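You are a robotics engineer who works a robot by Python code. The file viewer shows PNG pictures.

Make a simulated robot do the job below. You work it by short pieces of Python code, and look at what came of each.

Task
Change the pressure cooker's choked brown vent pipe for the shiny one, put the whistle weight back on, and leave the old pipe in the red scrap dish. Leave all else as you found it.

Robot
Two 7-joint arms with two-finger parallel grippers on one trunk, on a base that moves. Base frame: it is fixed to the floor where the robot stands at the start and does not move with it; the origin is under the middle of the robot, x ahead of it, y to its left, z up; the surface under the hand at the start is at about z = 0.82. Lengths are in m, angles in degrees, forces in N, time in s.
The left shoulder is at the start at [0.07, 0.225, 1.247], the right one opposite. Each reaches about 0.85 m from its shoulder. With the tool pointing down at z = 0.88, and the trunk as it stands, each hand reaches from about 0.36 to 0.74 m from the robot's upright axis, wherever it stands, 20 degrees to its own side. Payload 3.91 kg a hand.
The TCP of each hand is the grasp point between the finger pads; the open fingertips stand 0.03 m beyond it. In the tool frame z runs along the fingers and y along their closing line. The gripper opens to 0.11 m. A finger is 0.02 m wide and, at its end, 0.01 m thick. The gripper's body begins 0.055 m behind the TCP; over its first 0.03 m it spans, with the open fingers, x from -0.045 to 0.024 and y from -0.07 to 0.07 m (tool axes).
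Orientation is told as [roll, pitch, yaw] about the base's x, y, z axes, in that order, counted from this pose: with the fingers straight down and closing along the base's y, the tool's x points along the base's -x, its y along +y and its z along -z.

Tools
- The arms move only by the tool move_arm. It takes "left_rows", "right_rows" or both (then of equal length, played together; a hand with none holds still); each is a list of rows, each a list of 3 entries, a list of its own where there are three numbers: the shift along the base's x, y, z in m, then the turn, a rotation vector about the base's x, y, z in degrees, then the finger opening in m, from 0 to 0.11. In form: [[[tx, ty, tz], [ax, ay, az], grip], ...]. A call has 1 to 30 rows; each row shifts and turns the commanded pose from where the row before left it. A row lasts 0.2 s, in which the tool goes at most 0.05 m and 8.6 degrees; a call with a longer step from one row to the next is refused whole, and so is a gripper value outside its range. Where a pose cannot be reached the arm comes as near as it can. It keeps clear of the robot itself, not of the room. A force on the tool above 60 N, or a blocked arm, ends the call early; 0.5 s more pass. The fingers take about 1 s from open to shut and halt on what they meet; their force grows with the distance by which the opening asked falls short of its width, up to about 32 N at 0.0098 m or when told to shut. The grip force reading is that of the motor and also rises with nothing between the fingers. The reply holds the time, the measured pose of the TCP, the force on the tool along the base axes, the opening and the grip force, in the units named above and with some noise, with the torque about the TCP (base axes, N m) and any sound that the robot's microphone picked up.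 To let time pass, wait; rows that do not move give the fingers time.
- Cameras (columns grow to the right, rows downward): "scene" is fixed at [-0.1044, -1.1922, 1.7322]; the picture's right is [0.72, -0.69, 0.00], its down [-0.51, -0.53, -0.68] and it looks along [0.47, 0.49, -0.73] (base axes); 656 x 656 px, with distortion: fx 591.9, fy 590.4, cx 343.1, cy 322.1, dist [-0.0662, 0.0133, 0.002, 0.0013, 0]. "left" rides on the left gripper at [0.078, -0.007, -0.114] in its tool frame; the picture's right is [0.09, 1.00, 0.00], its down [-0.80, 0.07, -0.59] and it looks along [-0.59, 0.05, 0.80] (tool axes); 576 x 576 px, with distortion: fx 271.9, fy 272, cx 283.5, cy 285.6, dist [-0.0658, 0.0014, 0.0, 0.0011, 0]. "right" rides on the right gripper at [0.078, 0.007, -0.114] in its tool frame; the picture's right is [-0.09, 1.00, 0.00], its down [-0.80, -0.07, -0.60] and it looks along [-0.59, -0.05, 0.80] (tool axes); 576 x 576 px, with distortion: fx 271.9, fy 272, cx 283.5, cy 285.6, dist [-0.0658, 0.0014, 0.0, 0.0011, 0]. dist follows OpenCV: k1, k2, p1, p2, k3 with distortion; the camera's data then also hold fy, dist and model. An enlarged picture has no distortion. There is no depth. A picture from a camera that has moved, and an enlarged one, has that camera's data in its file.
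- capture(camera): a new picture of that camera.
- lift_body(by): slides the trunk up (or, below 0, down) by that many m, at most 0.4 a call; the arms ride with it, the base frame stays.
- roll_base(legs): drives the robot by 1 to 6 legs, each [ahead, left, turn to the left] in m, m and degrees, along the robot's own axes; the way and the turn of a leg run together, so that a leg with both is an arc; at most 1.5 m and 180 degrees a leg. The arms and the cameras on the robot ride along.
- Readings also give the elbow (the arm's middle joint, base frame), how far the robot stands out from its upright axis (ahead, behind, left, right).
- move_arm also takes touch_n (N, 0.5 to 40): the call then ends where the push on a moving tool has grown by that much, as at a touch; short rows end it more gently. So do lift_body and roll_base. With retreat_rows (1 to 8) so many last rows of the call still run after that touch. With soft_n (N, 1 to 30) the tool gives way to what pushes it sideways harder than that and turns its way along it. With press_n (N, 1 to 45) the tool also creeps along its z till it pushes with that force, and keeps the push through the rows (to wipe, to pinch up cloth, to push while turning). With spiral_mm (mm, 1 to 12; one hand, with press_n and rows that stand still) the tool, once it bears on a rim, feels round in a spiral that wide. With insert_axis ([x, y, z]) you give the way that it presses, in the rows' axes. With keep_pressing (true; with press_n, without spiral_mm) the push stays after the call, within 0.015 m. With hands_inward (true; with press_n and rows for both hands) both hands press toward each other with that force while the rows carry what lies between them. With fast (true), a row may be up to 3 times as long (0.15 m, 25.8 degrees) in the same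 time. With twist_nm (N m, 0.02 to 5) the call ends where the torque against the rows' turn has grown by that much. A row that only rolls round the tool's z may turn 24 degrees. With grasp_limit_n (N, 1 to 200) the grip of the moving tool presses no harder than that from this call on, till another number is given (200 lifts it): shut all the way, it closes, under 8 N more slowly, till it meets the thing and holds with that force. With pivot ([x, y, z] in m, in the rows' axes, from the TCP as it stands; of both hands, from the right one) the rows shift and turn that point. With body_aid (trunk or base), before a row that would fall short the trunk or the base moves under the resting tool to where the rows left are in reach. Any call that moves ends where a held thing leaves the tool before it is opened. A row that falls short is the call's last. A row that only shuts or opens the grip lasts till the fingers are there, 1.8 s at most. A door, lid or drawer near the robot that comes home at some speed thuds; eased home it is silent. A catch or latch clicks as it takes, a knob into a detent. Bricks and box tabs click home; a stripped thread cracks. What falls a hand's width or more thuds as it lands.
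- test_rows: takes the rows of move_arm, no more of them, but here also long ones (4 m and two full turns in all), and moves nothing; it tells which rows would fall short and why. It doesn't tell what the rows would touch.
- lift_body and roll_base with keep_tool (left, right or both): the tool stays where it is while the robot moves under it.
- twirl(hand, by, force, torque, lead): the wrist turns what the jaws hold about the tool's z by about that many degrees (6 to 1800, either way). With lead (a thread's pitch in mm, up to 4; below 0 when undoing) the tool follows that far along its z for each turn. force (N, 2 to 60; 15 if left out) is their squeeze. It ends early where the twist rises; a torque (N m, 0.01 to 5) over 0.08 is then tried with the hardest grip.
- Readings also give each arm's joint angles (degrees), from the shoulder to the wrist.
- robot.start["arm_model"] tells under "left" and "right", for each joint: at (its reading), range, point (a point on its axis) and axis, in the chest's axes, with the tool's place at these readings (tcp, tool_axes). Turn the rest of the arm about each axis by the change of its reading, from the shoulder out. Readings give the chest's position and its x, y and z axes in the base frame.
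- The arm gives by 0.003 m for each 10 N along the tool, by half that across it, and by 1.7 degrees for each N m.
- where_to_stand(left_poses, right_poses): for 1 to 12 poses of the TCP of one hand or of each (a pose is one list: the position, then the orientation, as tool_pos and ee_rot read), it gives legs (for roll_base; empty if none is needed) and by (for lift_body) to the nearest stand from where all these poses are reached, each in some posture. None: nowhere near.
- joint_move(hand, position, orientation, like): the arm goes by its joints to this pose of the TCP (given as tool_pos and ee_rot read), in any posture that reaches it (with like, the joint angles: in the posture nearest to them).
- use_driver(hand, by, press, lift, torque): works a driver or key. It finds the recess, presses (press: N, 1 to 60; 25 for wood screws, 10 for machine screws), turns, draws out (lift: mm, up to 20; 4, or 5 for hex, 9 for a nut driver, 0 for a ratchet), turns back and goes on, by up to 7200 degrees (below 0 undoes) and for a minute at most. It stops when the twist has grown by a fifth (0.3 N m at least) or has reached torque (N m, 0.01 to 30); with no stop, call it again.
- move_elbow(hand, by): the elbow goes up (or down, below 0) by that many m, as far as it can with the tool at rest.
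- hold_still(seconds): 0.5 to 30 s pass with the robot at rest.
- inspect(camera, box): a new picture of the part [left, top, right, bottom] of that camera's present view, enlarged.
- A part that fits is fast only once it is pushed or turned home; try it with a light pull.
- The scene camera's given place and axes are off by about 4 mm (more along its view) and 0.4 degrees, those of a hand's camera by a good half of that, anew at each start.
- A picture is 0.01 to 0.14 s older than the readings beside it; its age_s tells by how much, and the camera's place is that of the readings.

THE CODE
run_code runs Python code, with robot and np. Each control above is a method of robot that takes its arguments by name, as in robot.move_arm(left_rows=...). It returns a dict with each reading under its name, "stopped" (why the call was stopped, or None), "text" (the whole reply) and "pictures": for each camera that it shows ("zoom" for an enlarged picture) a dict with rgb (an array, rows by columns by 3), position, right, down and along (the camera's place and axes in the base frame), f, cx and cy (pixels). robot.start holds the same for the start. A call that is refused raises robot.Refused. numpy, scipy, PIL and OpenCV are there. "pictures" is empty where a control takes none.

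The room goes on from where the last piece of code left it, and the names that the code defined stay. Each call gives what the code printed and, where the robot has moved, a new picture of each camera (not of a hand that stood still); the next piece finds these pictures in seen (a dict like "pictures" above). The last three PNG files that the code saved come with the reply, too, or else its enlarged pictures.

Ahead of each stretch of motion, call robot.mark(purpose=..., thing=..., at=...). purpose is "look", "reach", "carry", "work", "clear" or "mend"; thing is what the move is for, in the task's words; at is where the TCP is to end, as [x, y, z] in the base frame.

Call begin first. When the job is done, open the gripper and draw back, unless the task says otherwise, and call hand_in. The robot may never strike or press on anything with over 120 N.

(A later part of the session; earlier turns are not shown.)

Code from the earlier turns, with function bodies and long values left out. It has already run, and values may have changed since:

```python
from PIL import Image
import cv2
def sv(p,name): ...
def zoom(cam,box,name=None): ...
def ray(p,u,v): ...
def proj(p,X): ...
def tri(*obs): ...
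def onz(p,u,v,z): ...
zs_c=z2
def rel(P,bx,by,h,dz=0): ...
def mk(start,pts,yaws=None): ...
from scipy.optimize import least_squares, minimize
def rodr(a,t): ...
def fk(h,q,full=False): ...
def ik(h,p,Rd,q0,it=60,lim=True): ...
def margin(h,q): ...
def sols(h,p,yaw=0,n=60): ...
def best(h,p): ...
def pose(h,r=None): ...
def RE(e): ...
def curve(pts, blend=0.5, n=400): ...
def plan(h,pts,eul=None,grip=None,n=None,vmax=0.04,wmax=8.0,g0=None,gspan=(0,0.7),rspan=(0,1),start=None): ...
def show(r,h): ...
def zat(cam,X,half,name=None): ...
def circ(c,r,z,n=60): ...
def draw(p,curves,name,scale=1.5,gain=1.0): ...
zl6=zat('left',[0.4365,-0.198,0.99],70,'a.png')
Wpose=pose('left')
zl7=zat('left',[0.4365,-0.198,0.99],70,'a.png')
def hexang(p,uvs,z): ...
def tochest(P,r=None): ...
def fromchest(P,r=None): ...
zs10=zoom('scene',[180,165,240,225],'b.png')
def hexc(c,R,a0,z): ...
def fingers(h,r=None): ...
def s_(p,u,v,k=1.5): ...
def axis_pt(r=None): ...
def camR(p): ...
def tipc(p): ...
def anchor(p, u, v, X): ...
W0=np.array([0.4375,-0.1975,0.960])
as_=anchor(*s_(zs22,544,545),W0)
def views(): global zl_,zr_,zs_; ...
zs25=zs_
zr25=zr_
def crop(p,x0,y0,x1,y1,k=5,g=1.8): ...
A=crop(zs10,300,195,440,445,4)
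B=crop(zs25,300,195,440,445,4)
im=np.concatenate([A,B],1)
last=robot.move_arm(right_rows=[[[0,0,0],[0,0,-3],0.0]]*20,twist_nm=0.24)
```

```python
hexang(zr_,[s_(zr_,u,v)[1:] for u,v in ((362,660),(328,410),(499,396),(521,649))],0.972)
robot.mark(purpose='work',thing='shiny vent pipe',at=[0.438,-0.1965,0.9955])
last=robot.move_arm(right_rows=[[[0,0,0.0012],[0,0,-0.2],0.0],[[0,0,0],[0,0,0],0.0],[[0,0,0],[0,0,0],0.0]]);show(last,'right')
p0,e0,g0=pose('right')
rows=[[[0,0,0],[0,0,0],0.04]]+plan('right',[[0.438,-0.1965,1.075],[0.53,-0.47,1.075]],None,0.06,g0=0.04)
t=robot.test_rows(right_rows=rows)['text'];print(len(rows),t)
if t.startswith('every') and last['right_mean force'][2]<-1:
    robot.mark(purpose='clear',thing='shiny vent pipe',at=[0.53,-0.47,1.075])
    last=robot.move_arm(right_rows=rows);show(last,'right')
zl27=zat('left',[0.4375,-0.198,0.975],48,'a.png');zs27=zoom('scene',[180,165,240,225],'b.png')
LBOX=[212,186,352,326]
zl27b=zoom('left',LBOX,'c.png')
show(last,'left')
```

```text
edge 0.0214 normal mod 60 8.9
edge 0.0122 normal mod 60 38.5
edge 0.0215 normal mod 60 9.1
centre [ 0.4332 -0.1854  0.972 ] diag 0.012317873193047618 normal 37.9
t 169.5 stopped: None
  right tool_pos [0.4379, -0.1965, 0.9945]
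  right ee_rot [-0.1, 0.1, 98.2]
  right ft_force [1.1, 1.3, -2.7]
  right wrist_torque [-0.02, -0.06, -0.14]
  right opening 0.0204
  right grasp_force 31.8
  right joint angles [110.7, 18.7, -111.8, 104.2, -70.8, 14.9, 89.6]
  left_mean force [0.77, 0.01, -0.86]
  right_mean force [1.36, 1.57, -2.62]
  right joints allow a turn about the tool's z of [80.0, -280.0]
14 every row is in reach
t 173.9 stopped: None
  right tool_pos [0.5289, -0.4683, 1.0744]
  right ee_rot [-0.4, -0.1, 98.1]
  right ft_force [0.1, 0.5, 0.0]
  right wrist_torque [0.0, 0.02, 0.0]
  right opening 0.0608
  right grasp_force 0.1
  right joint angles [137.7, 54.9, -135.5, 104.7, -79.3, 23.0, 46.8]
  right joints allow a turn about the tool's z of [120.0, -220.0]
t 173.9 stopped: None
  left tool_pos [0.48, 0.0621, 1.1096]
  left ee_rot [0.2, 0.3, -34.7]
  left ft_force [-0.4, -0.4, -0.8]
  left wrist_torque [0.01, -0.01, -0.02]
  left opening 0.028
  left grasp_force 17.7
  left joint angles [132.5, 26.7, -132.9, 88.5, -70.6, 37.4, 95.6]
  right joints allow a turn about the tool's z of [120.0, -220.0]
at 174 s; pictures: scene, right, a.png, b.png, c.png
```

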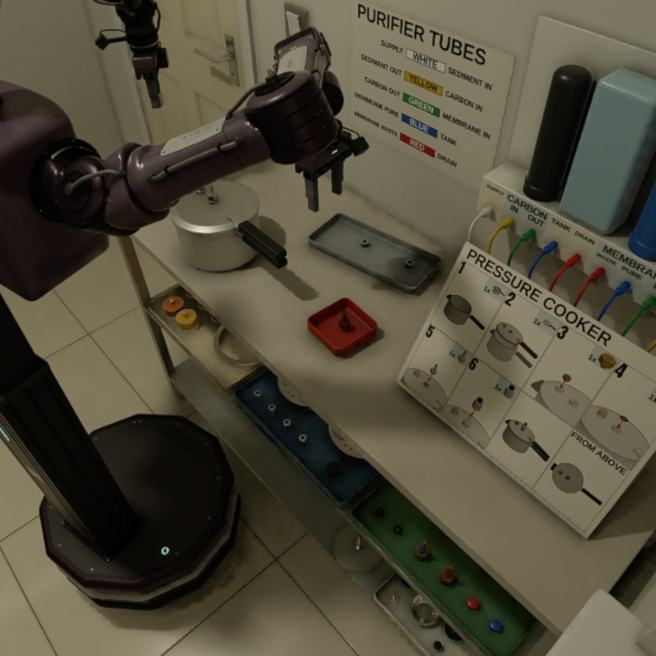

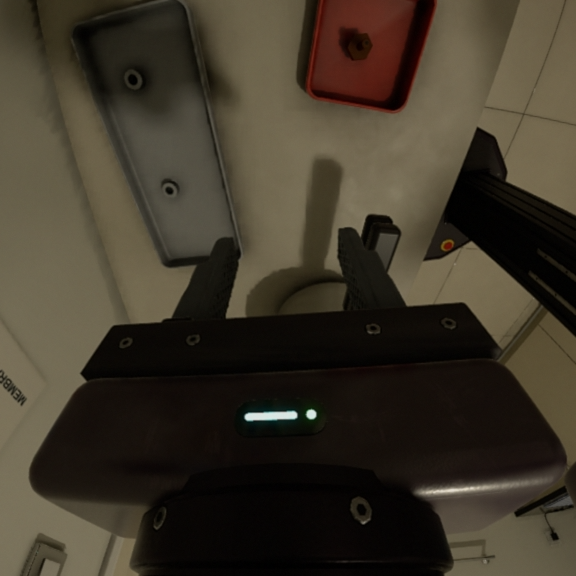

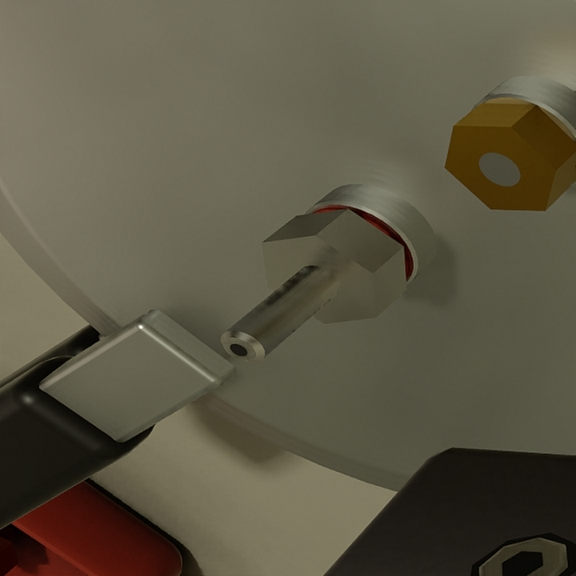

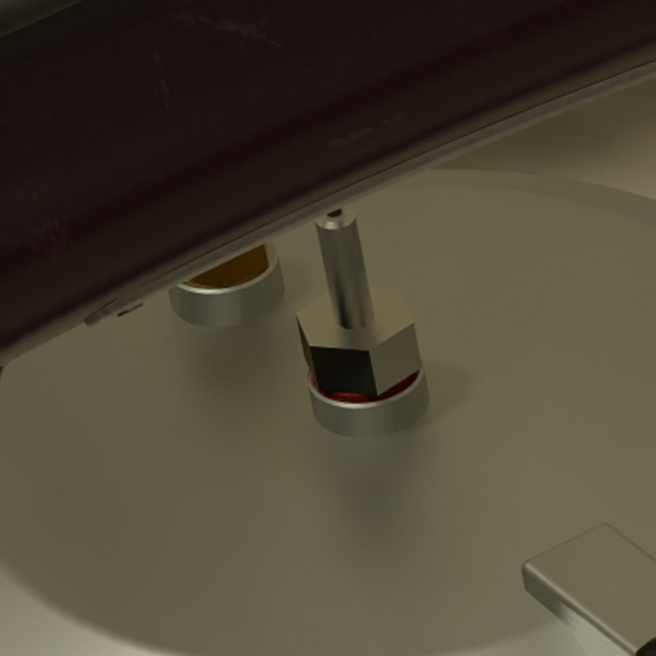

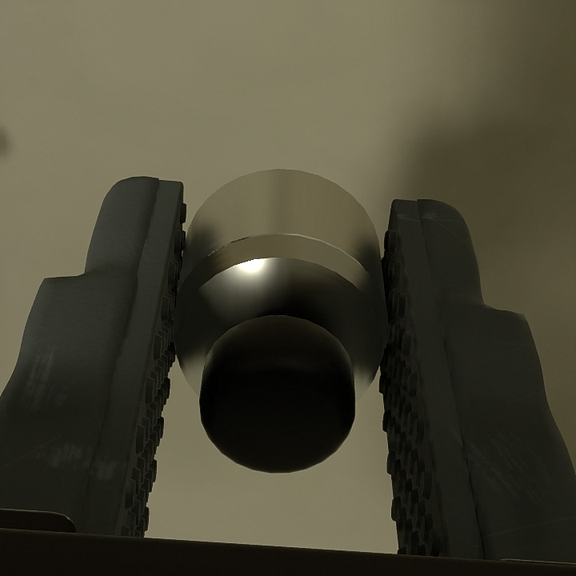

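```python
rows=plan('left',[[0.4365,-0.1965,1.085],[0.4365,-0.1965,1.040]],[-0.2,-0.1,-30],0.0,g0=0.0,vmax=0.036)
t=robot.test_rows(left_rows=rows+[[[0,0,-0.035],[0,0,0],0]])['text'];print(len(rows),t)
if t.startswith('every'):
    robot.mark(purpose='carry',thing='whistle weight',at=[0.436,-0.1965,1.009])
    last=robot.move_arm(left_rows=rows);show(last,'left')
zl28=zoom('left',[212,160,352,300]);zs28=zoom('scene',[180,165,240,225],'c.png')
draw(zl28,[],'a.png',gain=1.4);draw(zl7,[],'b.png',gain=1.4)
for z in (zl6,zl7,zl28): print({k:v for k,v in z.items() if k!='rgb'})
```

```text
12 every row is in reach
t 176.7 stopped: None
  left tool_pos [0.4361, -0.1982, 1.0399]
  left ee_rot [-0.2, -0.4, -30.1]
  left ft_force [-0.3, 0.4, -0.2]
  left wrist_torque [-0.02, 0.01, 0.01]
  left opening 0.028
  left grasp_force 17.4
  left joint angles [119.4, 3.9, -112.8, 95.5, -66.0, 26.9, 138.0]
  left joints allow a turn about the tool's z of [210.0, -40.0]
{'position': array([ 0.3664, -0.1631,  1.1228]), 'right': array([ 0.4229,  0.9061, -0.0058]), 'down': array([ 0.7291, -0.3364,  0.596 ]), 'along': array([ 0.5381, -0.2564, -0.803 ]), 'f': 1103.1, 'cx': 298.8, 'cy': 410.5, 'age_s': 0.041}
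{'position': array([ 0.366 , -0.1638,  1.1572]), 'right': array([ 0.4226,  0.9063, -0.0076]), 'down': array([ 0.7291, -0.335 ,  0.5968]), 'along': array([ 0.5384, -0.2577, -0.8023]), 'f': 1098.2, 'cx': 290.5, 'cy': 517.4, 'age_s': 0.04}
{'position': array([ 0.3656, -0.1636,  1.1541]), 'right': array([ 0.4233,  0.906 , -0.0038]), 'down': array([ 0.7257, -0.3365,  0.6002]), 'along': array([ 0.5425, -0.2567, -0.7999]), 'f': 1097.4, 'cx': 294.6, 'cy': 517.3, 'age_s': 0.044}
at 177 s; pictures: scene, left, c.png, a.png, b.png
```

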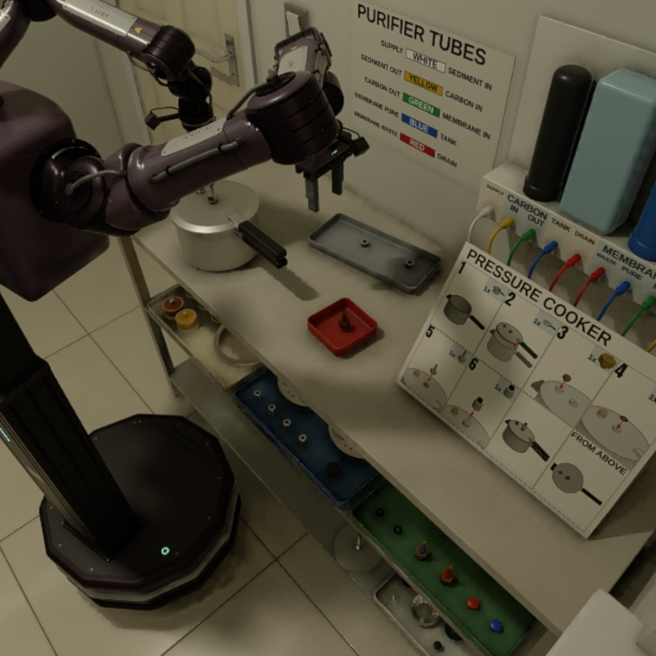

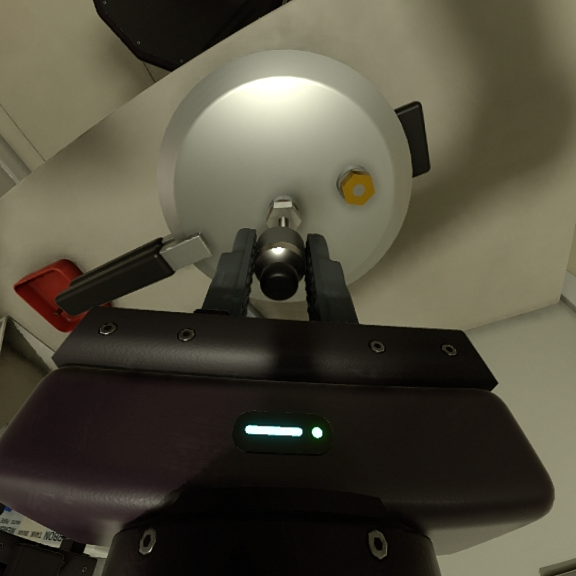

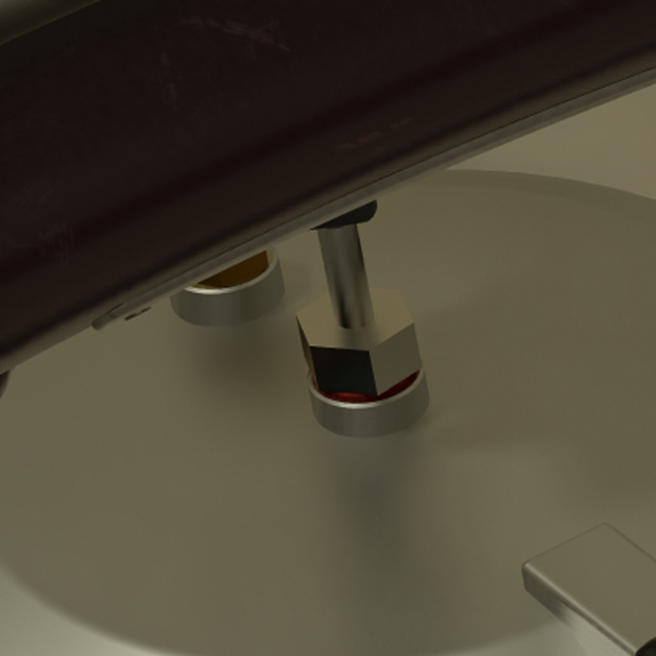

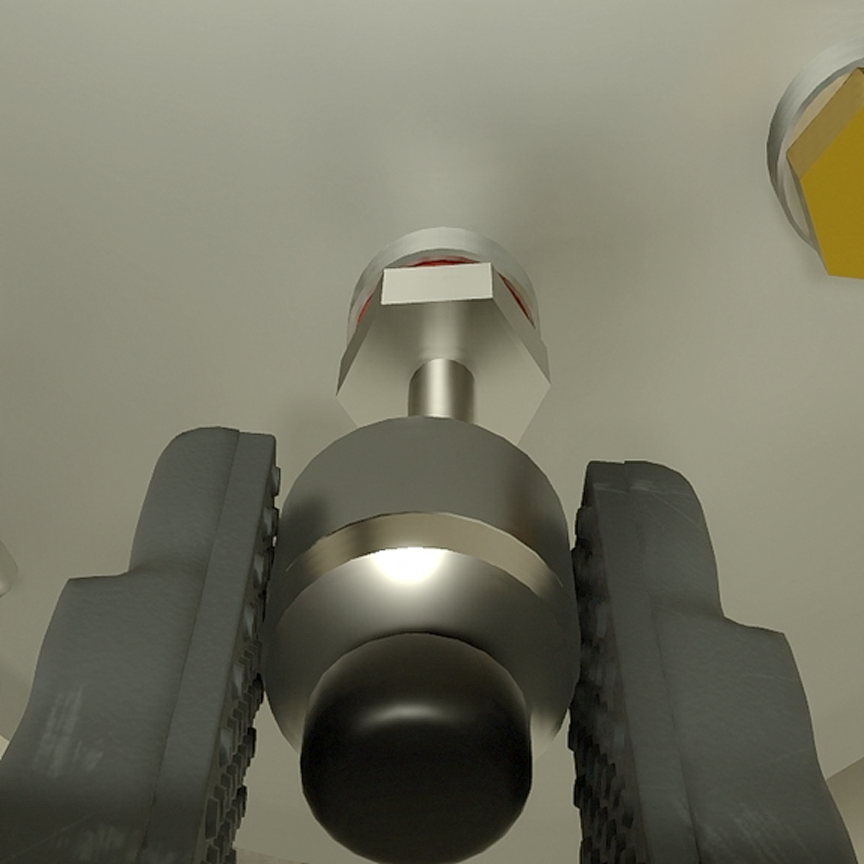

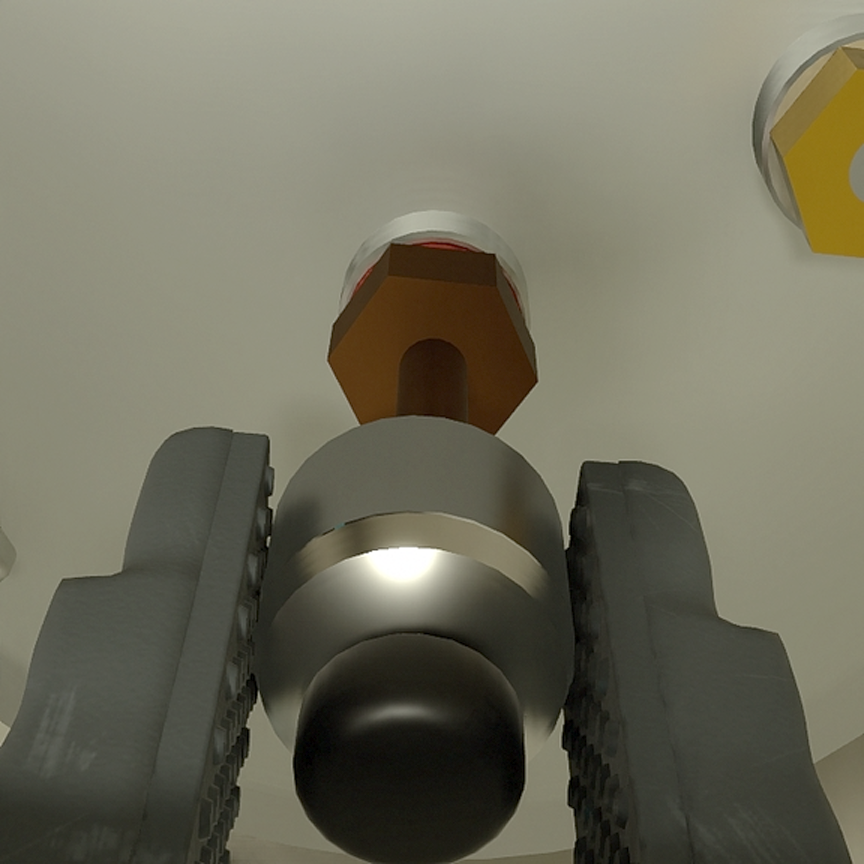

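```python
c7=(onz(zl7,219,239,0.971)+onz(zl7,358,252,0.971))/2
e7=(onz(*s_(zl7,391,243),0.960)+onz(*s_(zl7,495,254),0.960))/2
e6=(onz(zl6,260,139,0.960)+onz(zl6,339,147,0.960))/2
c6=c7+(e6-e7);print(c7,c6)
WB=camR(zl6).T@(np.r_[c6[:2],0.977]-zl6['position'])
wb=lambda p:p['position']+camR(p)@WB
c28=(onz(*s_(zl28,336,394),0.971)+onz(*s_(zl28,551,385),0.971))/2
print('after lift',c7-wb(zl7),'now',c28-wb(zl28),wb(zl28))
w=wb(zl28)
draw(zl28,[circ(w,0.0145,w[2]),circ(w,0.0145,w[2]+0.021),hexc(c28,0.0124,38,0.971)],'a.png',gain=1.4)
```

```text
[ 0.436  -0.1983  0.971 ] [ 0.4377 -0.1984  0.971 ]
after lift [-0.0013  0.0011 -0.0405] now [ 0.0004  0.001  -0.0377] [ 0.4376 -0.199   1.0087]
at 177 s; pictures: a.png
```

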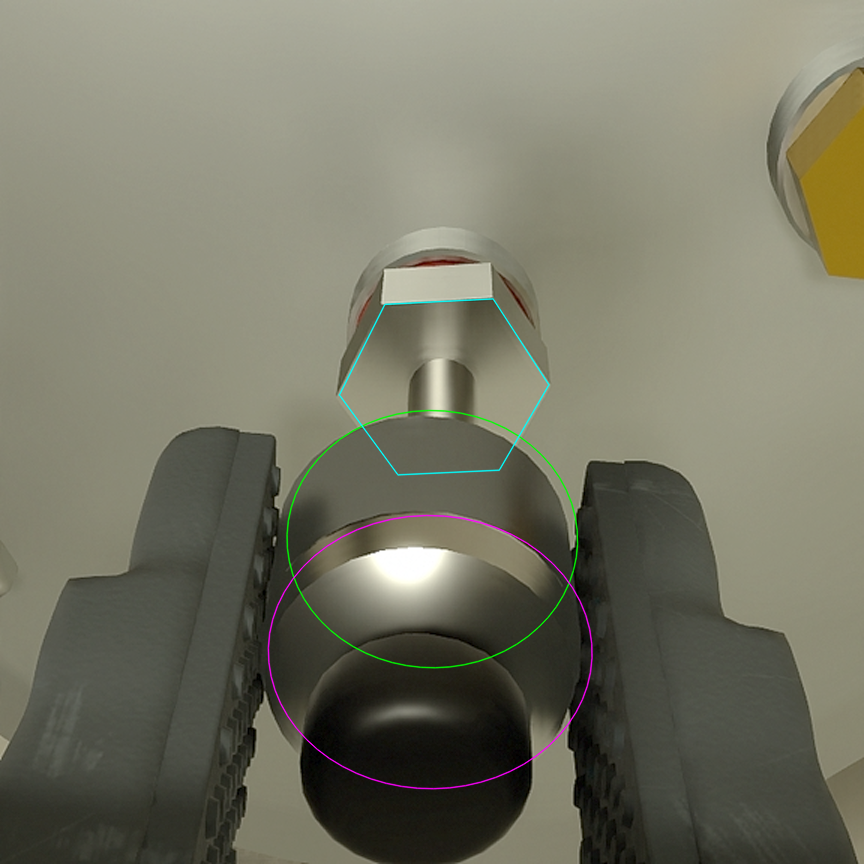

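```python
rows=[[[0.0008,0.0016,-0.004],[0,0,0],0.0]]+[[[0,0,-0.004],[0,0,0],0.0]]+[[[0,0,-0.003],[0,0,0],0.0]]*6+[[[0,0,-0.0015],[0,0,0],0.0]]*6
last=robot.move_arm(left_rows=rows,touch_n=3);show(last,'left')
zl29=zoom('left',[211,186,351,326],'a.png');zs29=zoom('scene',[180,165,240,225],'c.png')
print(wb(zl29),Wpose)
```

```text
t 178.1 stopped: stopped in row 5 (left hand): the force on the tool changed by as much as was asked; the commanded pose now lies on the row's line, as far along as the tool got
  left tool_pos [0.4389, -0.1953, 1.0298]
  left ee_rot [-0.3, -0.4, -30.1]
  left ft_force [0.4, 0.6, -1.0]
  left wrist_torque [-0.01, 0.02, 0.01]
  left opening 0.028
  left grasp_force 17.3
  left joint angles [118.1, 3.8, -113.4, 95.1, -65.5, 25.7, 137.7]
  left joints allow a turn about the tool's z of [200.0, -40.0]
  stopped in row 5 (left hand) the force on the tool changed by as much as was asked; the commanded pose now lies on the row's line, as far along as the tool got
[ 0.4392 -0.1987  0.9958] (array([ 0.435 , -0.1955,  1.0091]), array([ -0.3,  -0.1, -30. ]), 0.0281)
at 178 s; pictures: scene, left, a.png, c.png
```

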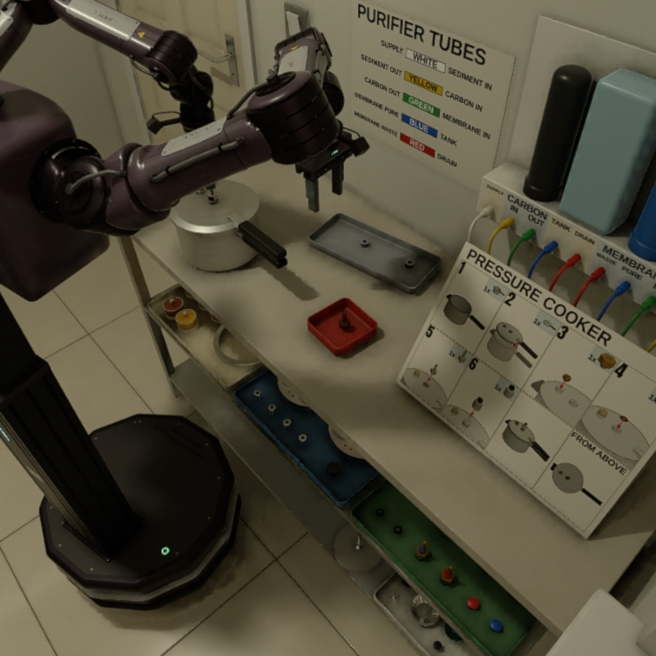

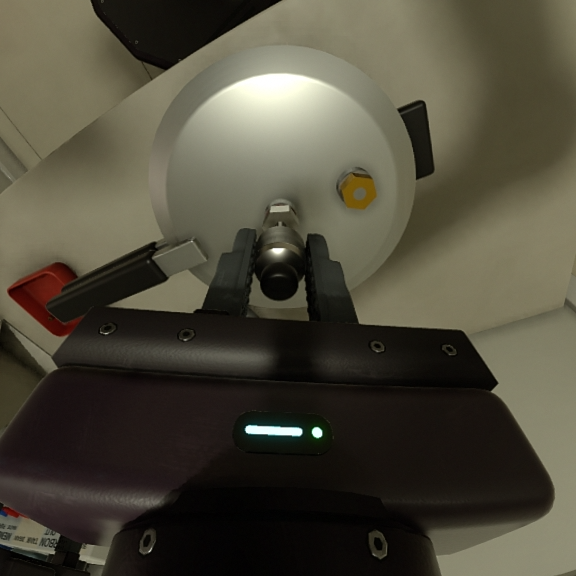

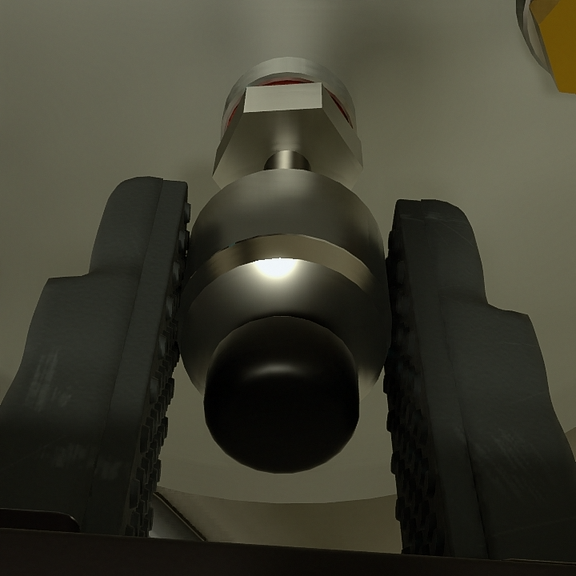

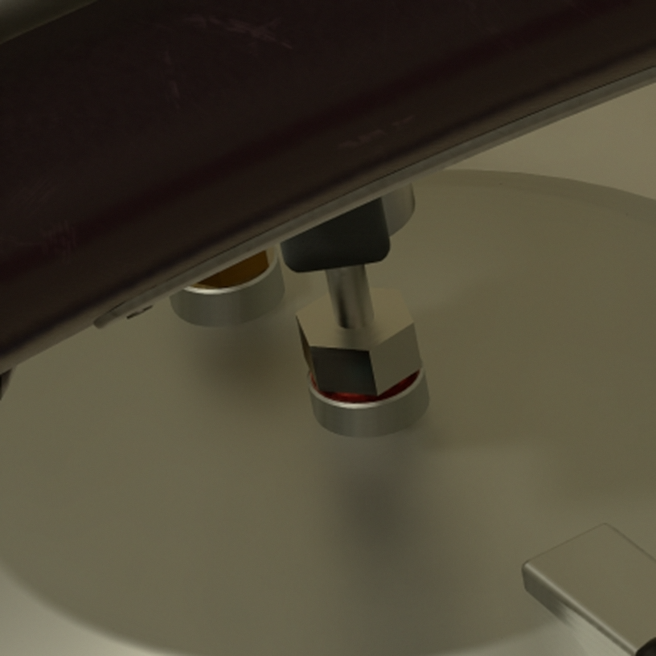

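```python
c29=(onz(zl29,213,174,0.971)+onz(zl29,363,167,0.971))/2
print(c29,np.linalg.norm(onz(zl29,213,174,0.971)-onz(zl29,363,167,0.971)))
rim=np.array([onz(zl29,u,v,0.9968) for u,v in ((196,221),(216,194),(247,176),(287,169),(325,177),(355,196),(375,221))])
f=least_squares(lambda x:np.hypot(rim[:,0]-x[0],rim[:,1]-x[1])-x[2],[0.438,-0.198,0.0146]);print(f.x,'offset',c29[:2]-f.x[:2])
f=least_squares(lambda x:np.hypot(rim[:,0]-x[0],rim[:,1]-x[1])-0.0146,[0.438,-0.198]);print(f.x,'offset',c29[:2]-f.x[:2])
draw(zl29,[circ(c29,0.0146,0.9968),circ(c29,0.0146,0.9968+0.0205),hexc(c29,0.0124,38,0.971)],'a.png',gain=1.4)
q=dict(zs29);q['position']=as_['position']
draw(q,[circ(W0,0.0147,0.9968)],'b.png',gain=1.6)
q=dict(zs_c);q['position']=as_['position']
draw(q,[circ(W0,0.0147,0.9765),circ(W0,0.0147,0.997)],'c.png',gain=1.6)
```

```text
[ 0.4368 -0.1986  0.971 ] 0.024939326374222717
[ 0.4389 -0.1996  0.0144] offset [-0.0021  0.001 ]
[ 0.4391 -0.1997] offset [-0.0023  0.0011]
at 178 s; pictures: a.png, b.png, c.png
```

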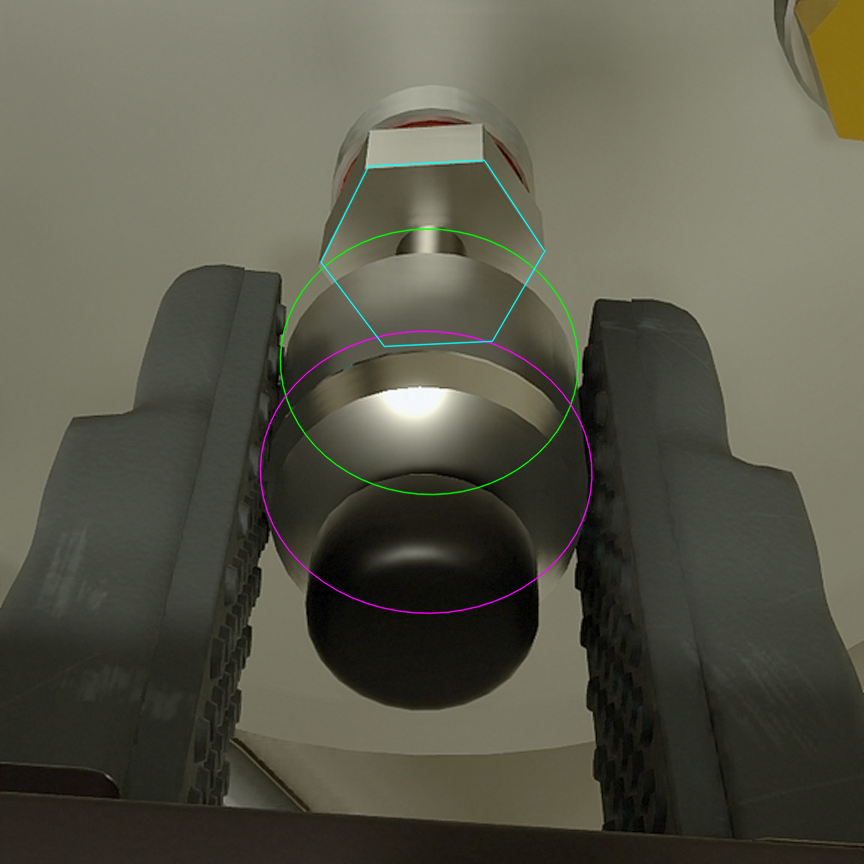

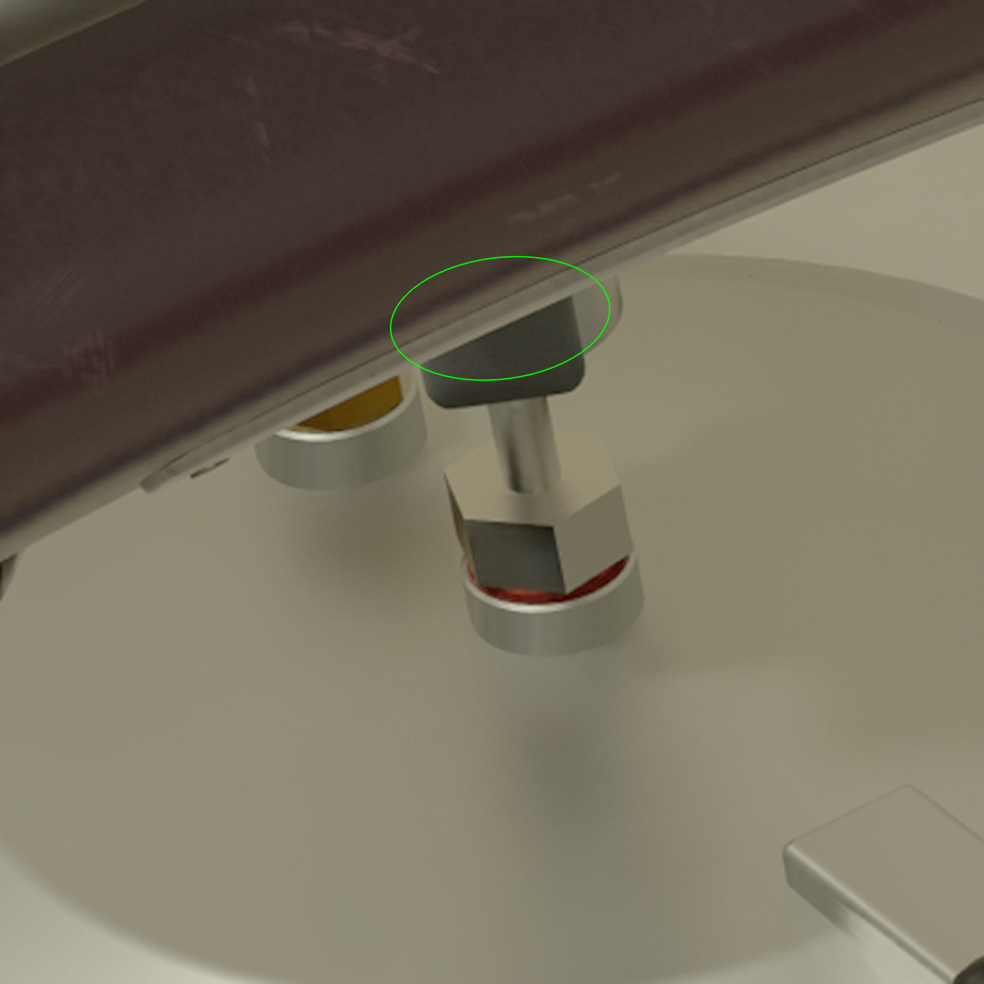

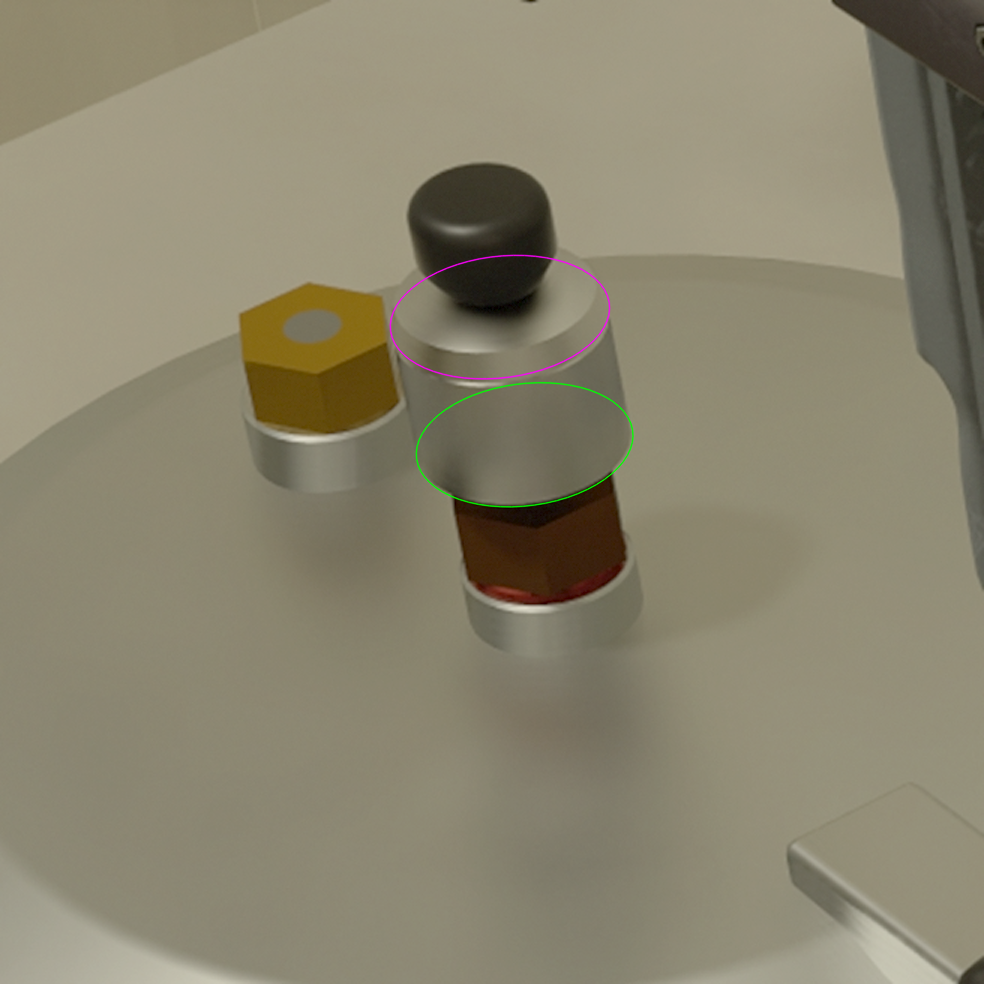

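```python
robot.mark(purpose='carry',thing='whistle weight',at=[0.4368,-0.1948,1.009])
rows=[[[-0.0018,0.0009,0.0003],[0,0,0],0.0]]+[[[0,0,-0.0015],[0,0,0],0.0]]*2+[[[0,0,-0.003],[0,0,0],0.0]]*5+[[[0,0,-0.0015],[0,0,0],0.0]]*5
last=robot.move_arm(left_rows=rows,touch_n=3);show(last,'left')
zl30=zoom('left',[211,186,351,326],'a.png');zs30=zoom('scene',[180,165,240,225])
q=dict(zs30);q['position']=as_['position']
draw(q,[circ(W0,0.0147,0.9765),circ(W0,0.0147,0.997)],'c.png',gain=1.6)
```

```text
t 181.1 stopped: stopped in row 13 (left hand): the force on the tool changed by as much as was asked; the commanded pose now lies on the row's line, as far along as the tool got
  left tool_pos [0.4345, -0.1952, 1.0088]
  left ee_rot [-0.1, -0.4, -30.1]
  left ft_force [0.3, 1.6, -1.1]
  left wrist_torque [0.02, 0.0, 0.01]
  left opening 0.028
  left grasp_force 17.7
  left joint angles [115.8, 3.4, -114.3, 95.4, -64.7, 23.1, 138.3]
  left joints allow a turn about the tool's z of [190.0, -40.0]
  stopped in row 13 (left hand) the force on the tool changed by as much as was asked; the commanded pose now lies on the row's line, as far along as the tool got
at 181 s; pictures: scene, left, a.png, c.png
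```

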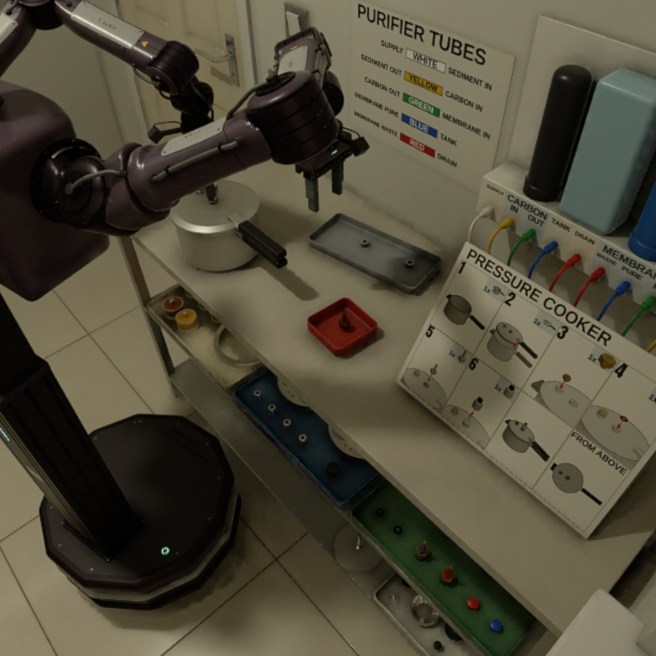

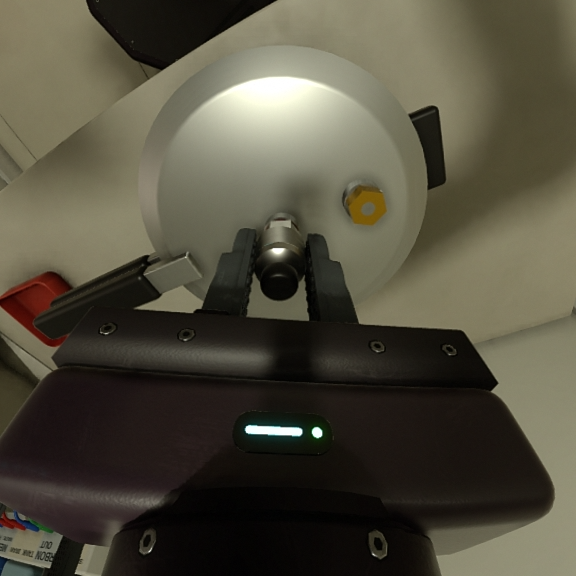

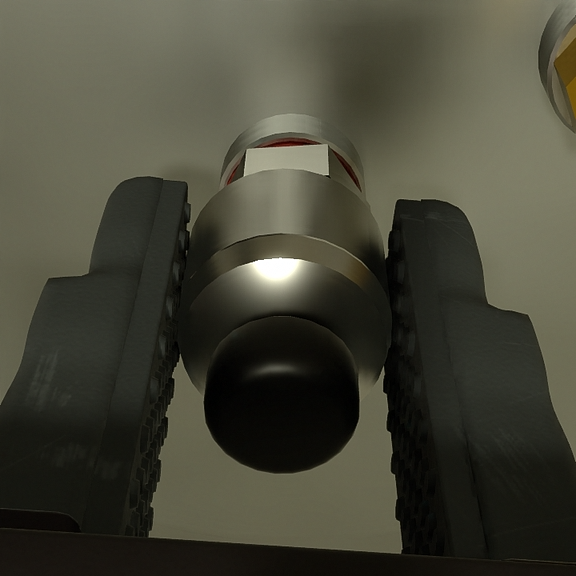

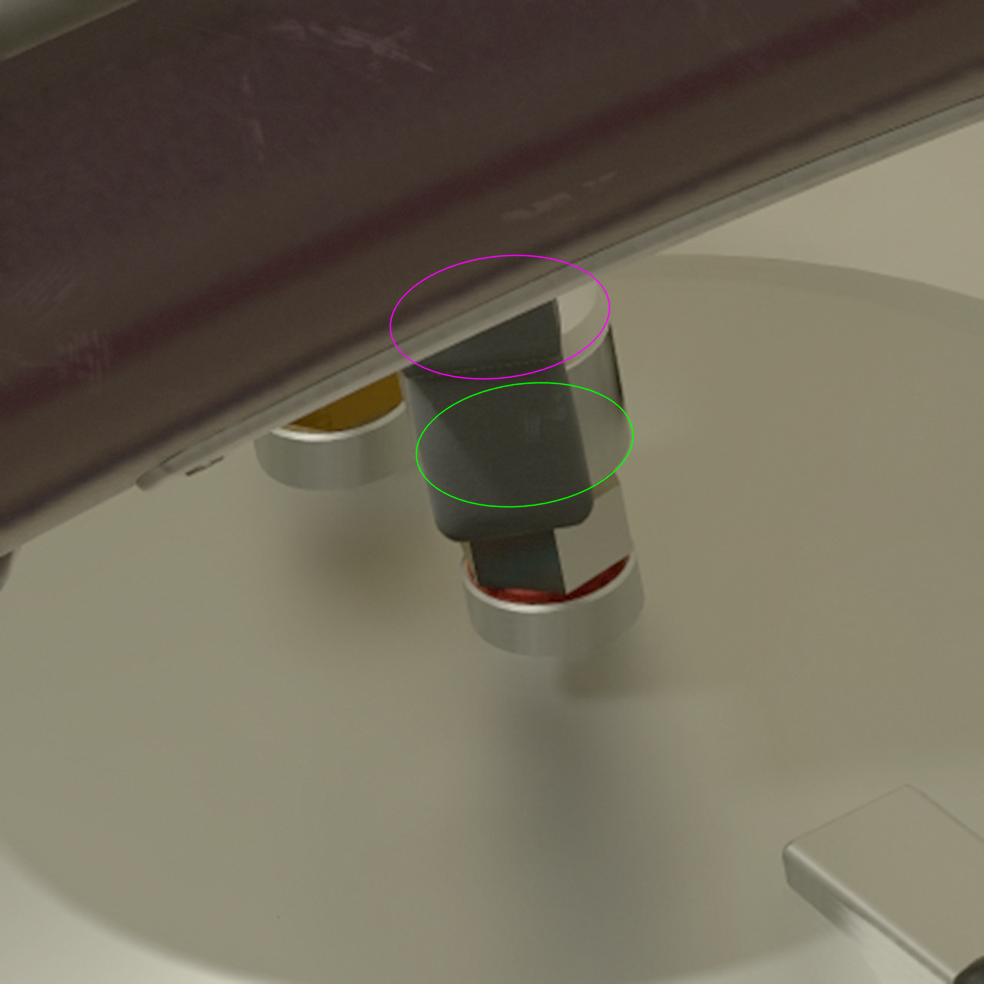

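```python
p0,e0,g0=pose('left')
rows=[[[0,0,0],[0,0,0],0.052]]+plan('left',[p0+[0,0,0.095],[0.475,0.02,1.125]],None,0.08,g0=0.052)
t=robot.test_rows(left_rows=rows)['text'];print(len(rows),t)
if t.startswith('every'):
    robot.mark(purpose='clear',thing='whistle weight',at=[0.475,0.02,1.125])
    last=robot.move_arm(left_rows=rows);show(last,'left')
zl31=zat('left',[0.4375,-0.198,0.985],48,'a.png');zs31=zoom('scene',[180,165,240,225])
Image.fromarray(np.concatenate([crop(zs_c,230,180,450,450,2,1.5),crop(zs31,230,180,450,450,2,1.5)],1)).save('b.png')
zoom('scene',[290,200,450,360],'c.png');
```

```text
12 every row is in reach
t 184.6 stopped: None
  left tool_pos [0.4775, 0.02, 1.127]
  left ee_rot [-0.5, -0.3, -30.2]
  left ft_force [-0.2, -0.3, -0.3]
  left wrist_torque [-0.02, 0.0, -0.03]
  left opening 0.0805
  left grasp_force 0.0
  left joint angles [132.7, 24.8, -127.6, 90.0, -72.8, 38.2, 104.7]
  left joints allow a turn about the tool's z of [280.0, -70.0]
at 185 s; pictures: scene, left, a.png, b.png, c.png
```

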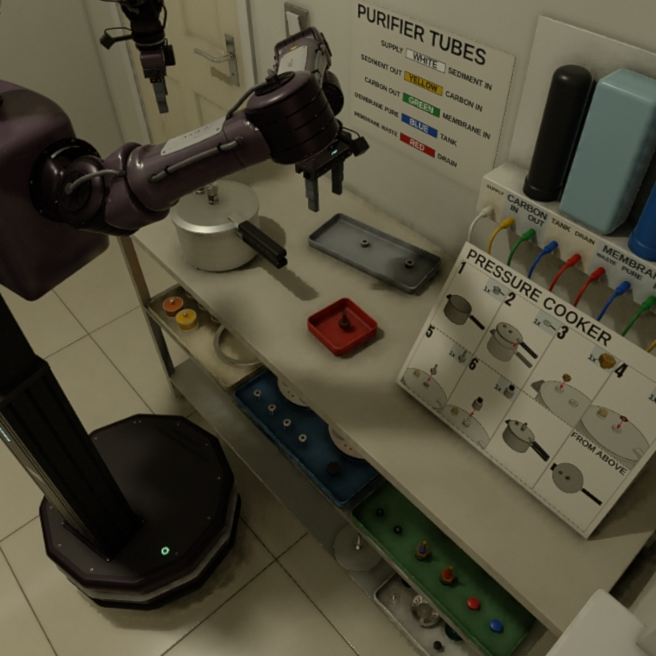

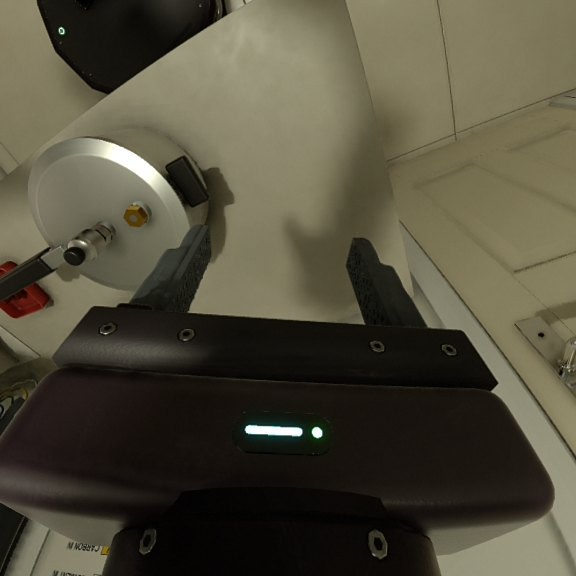

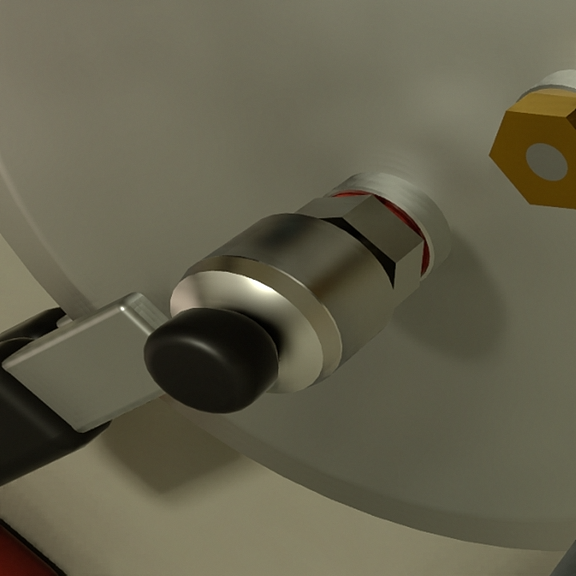

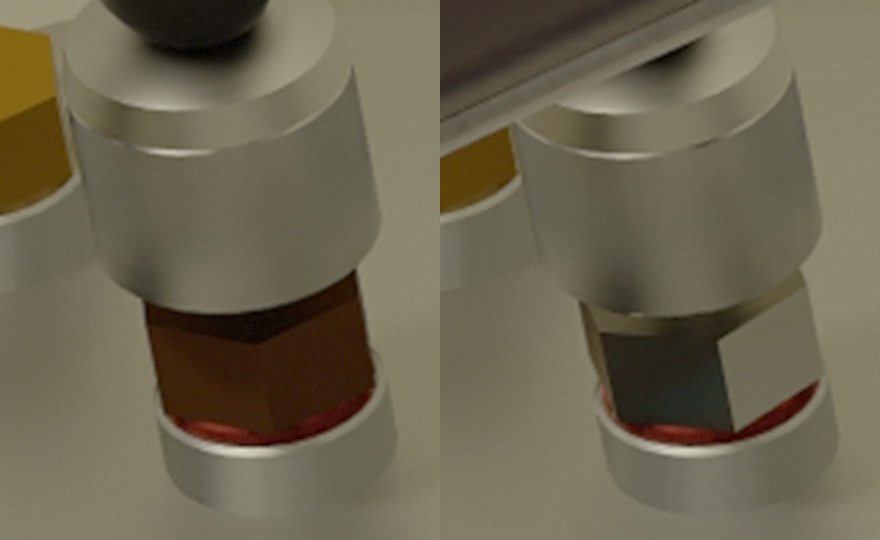

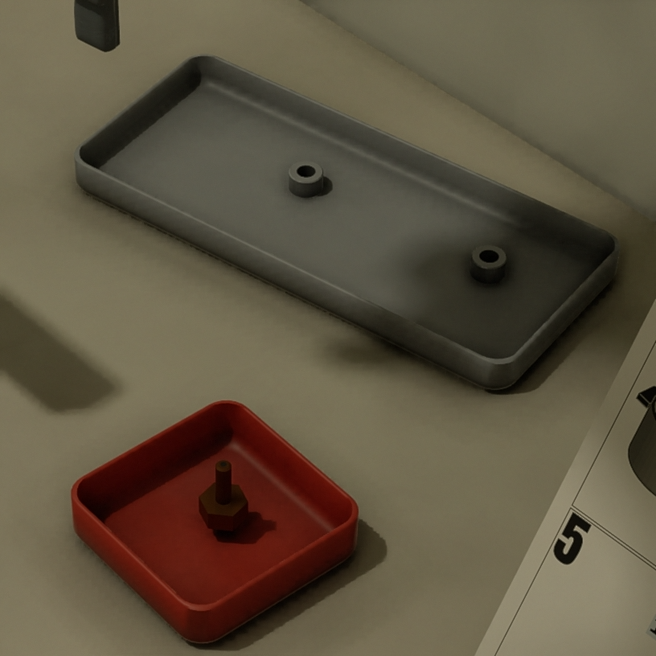

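Request:
hand_in()

```text
Handed in.
```

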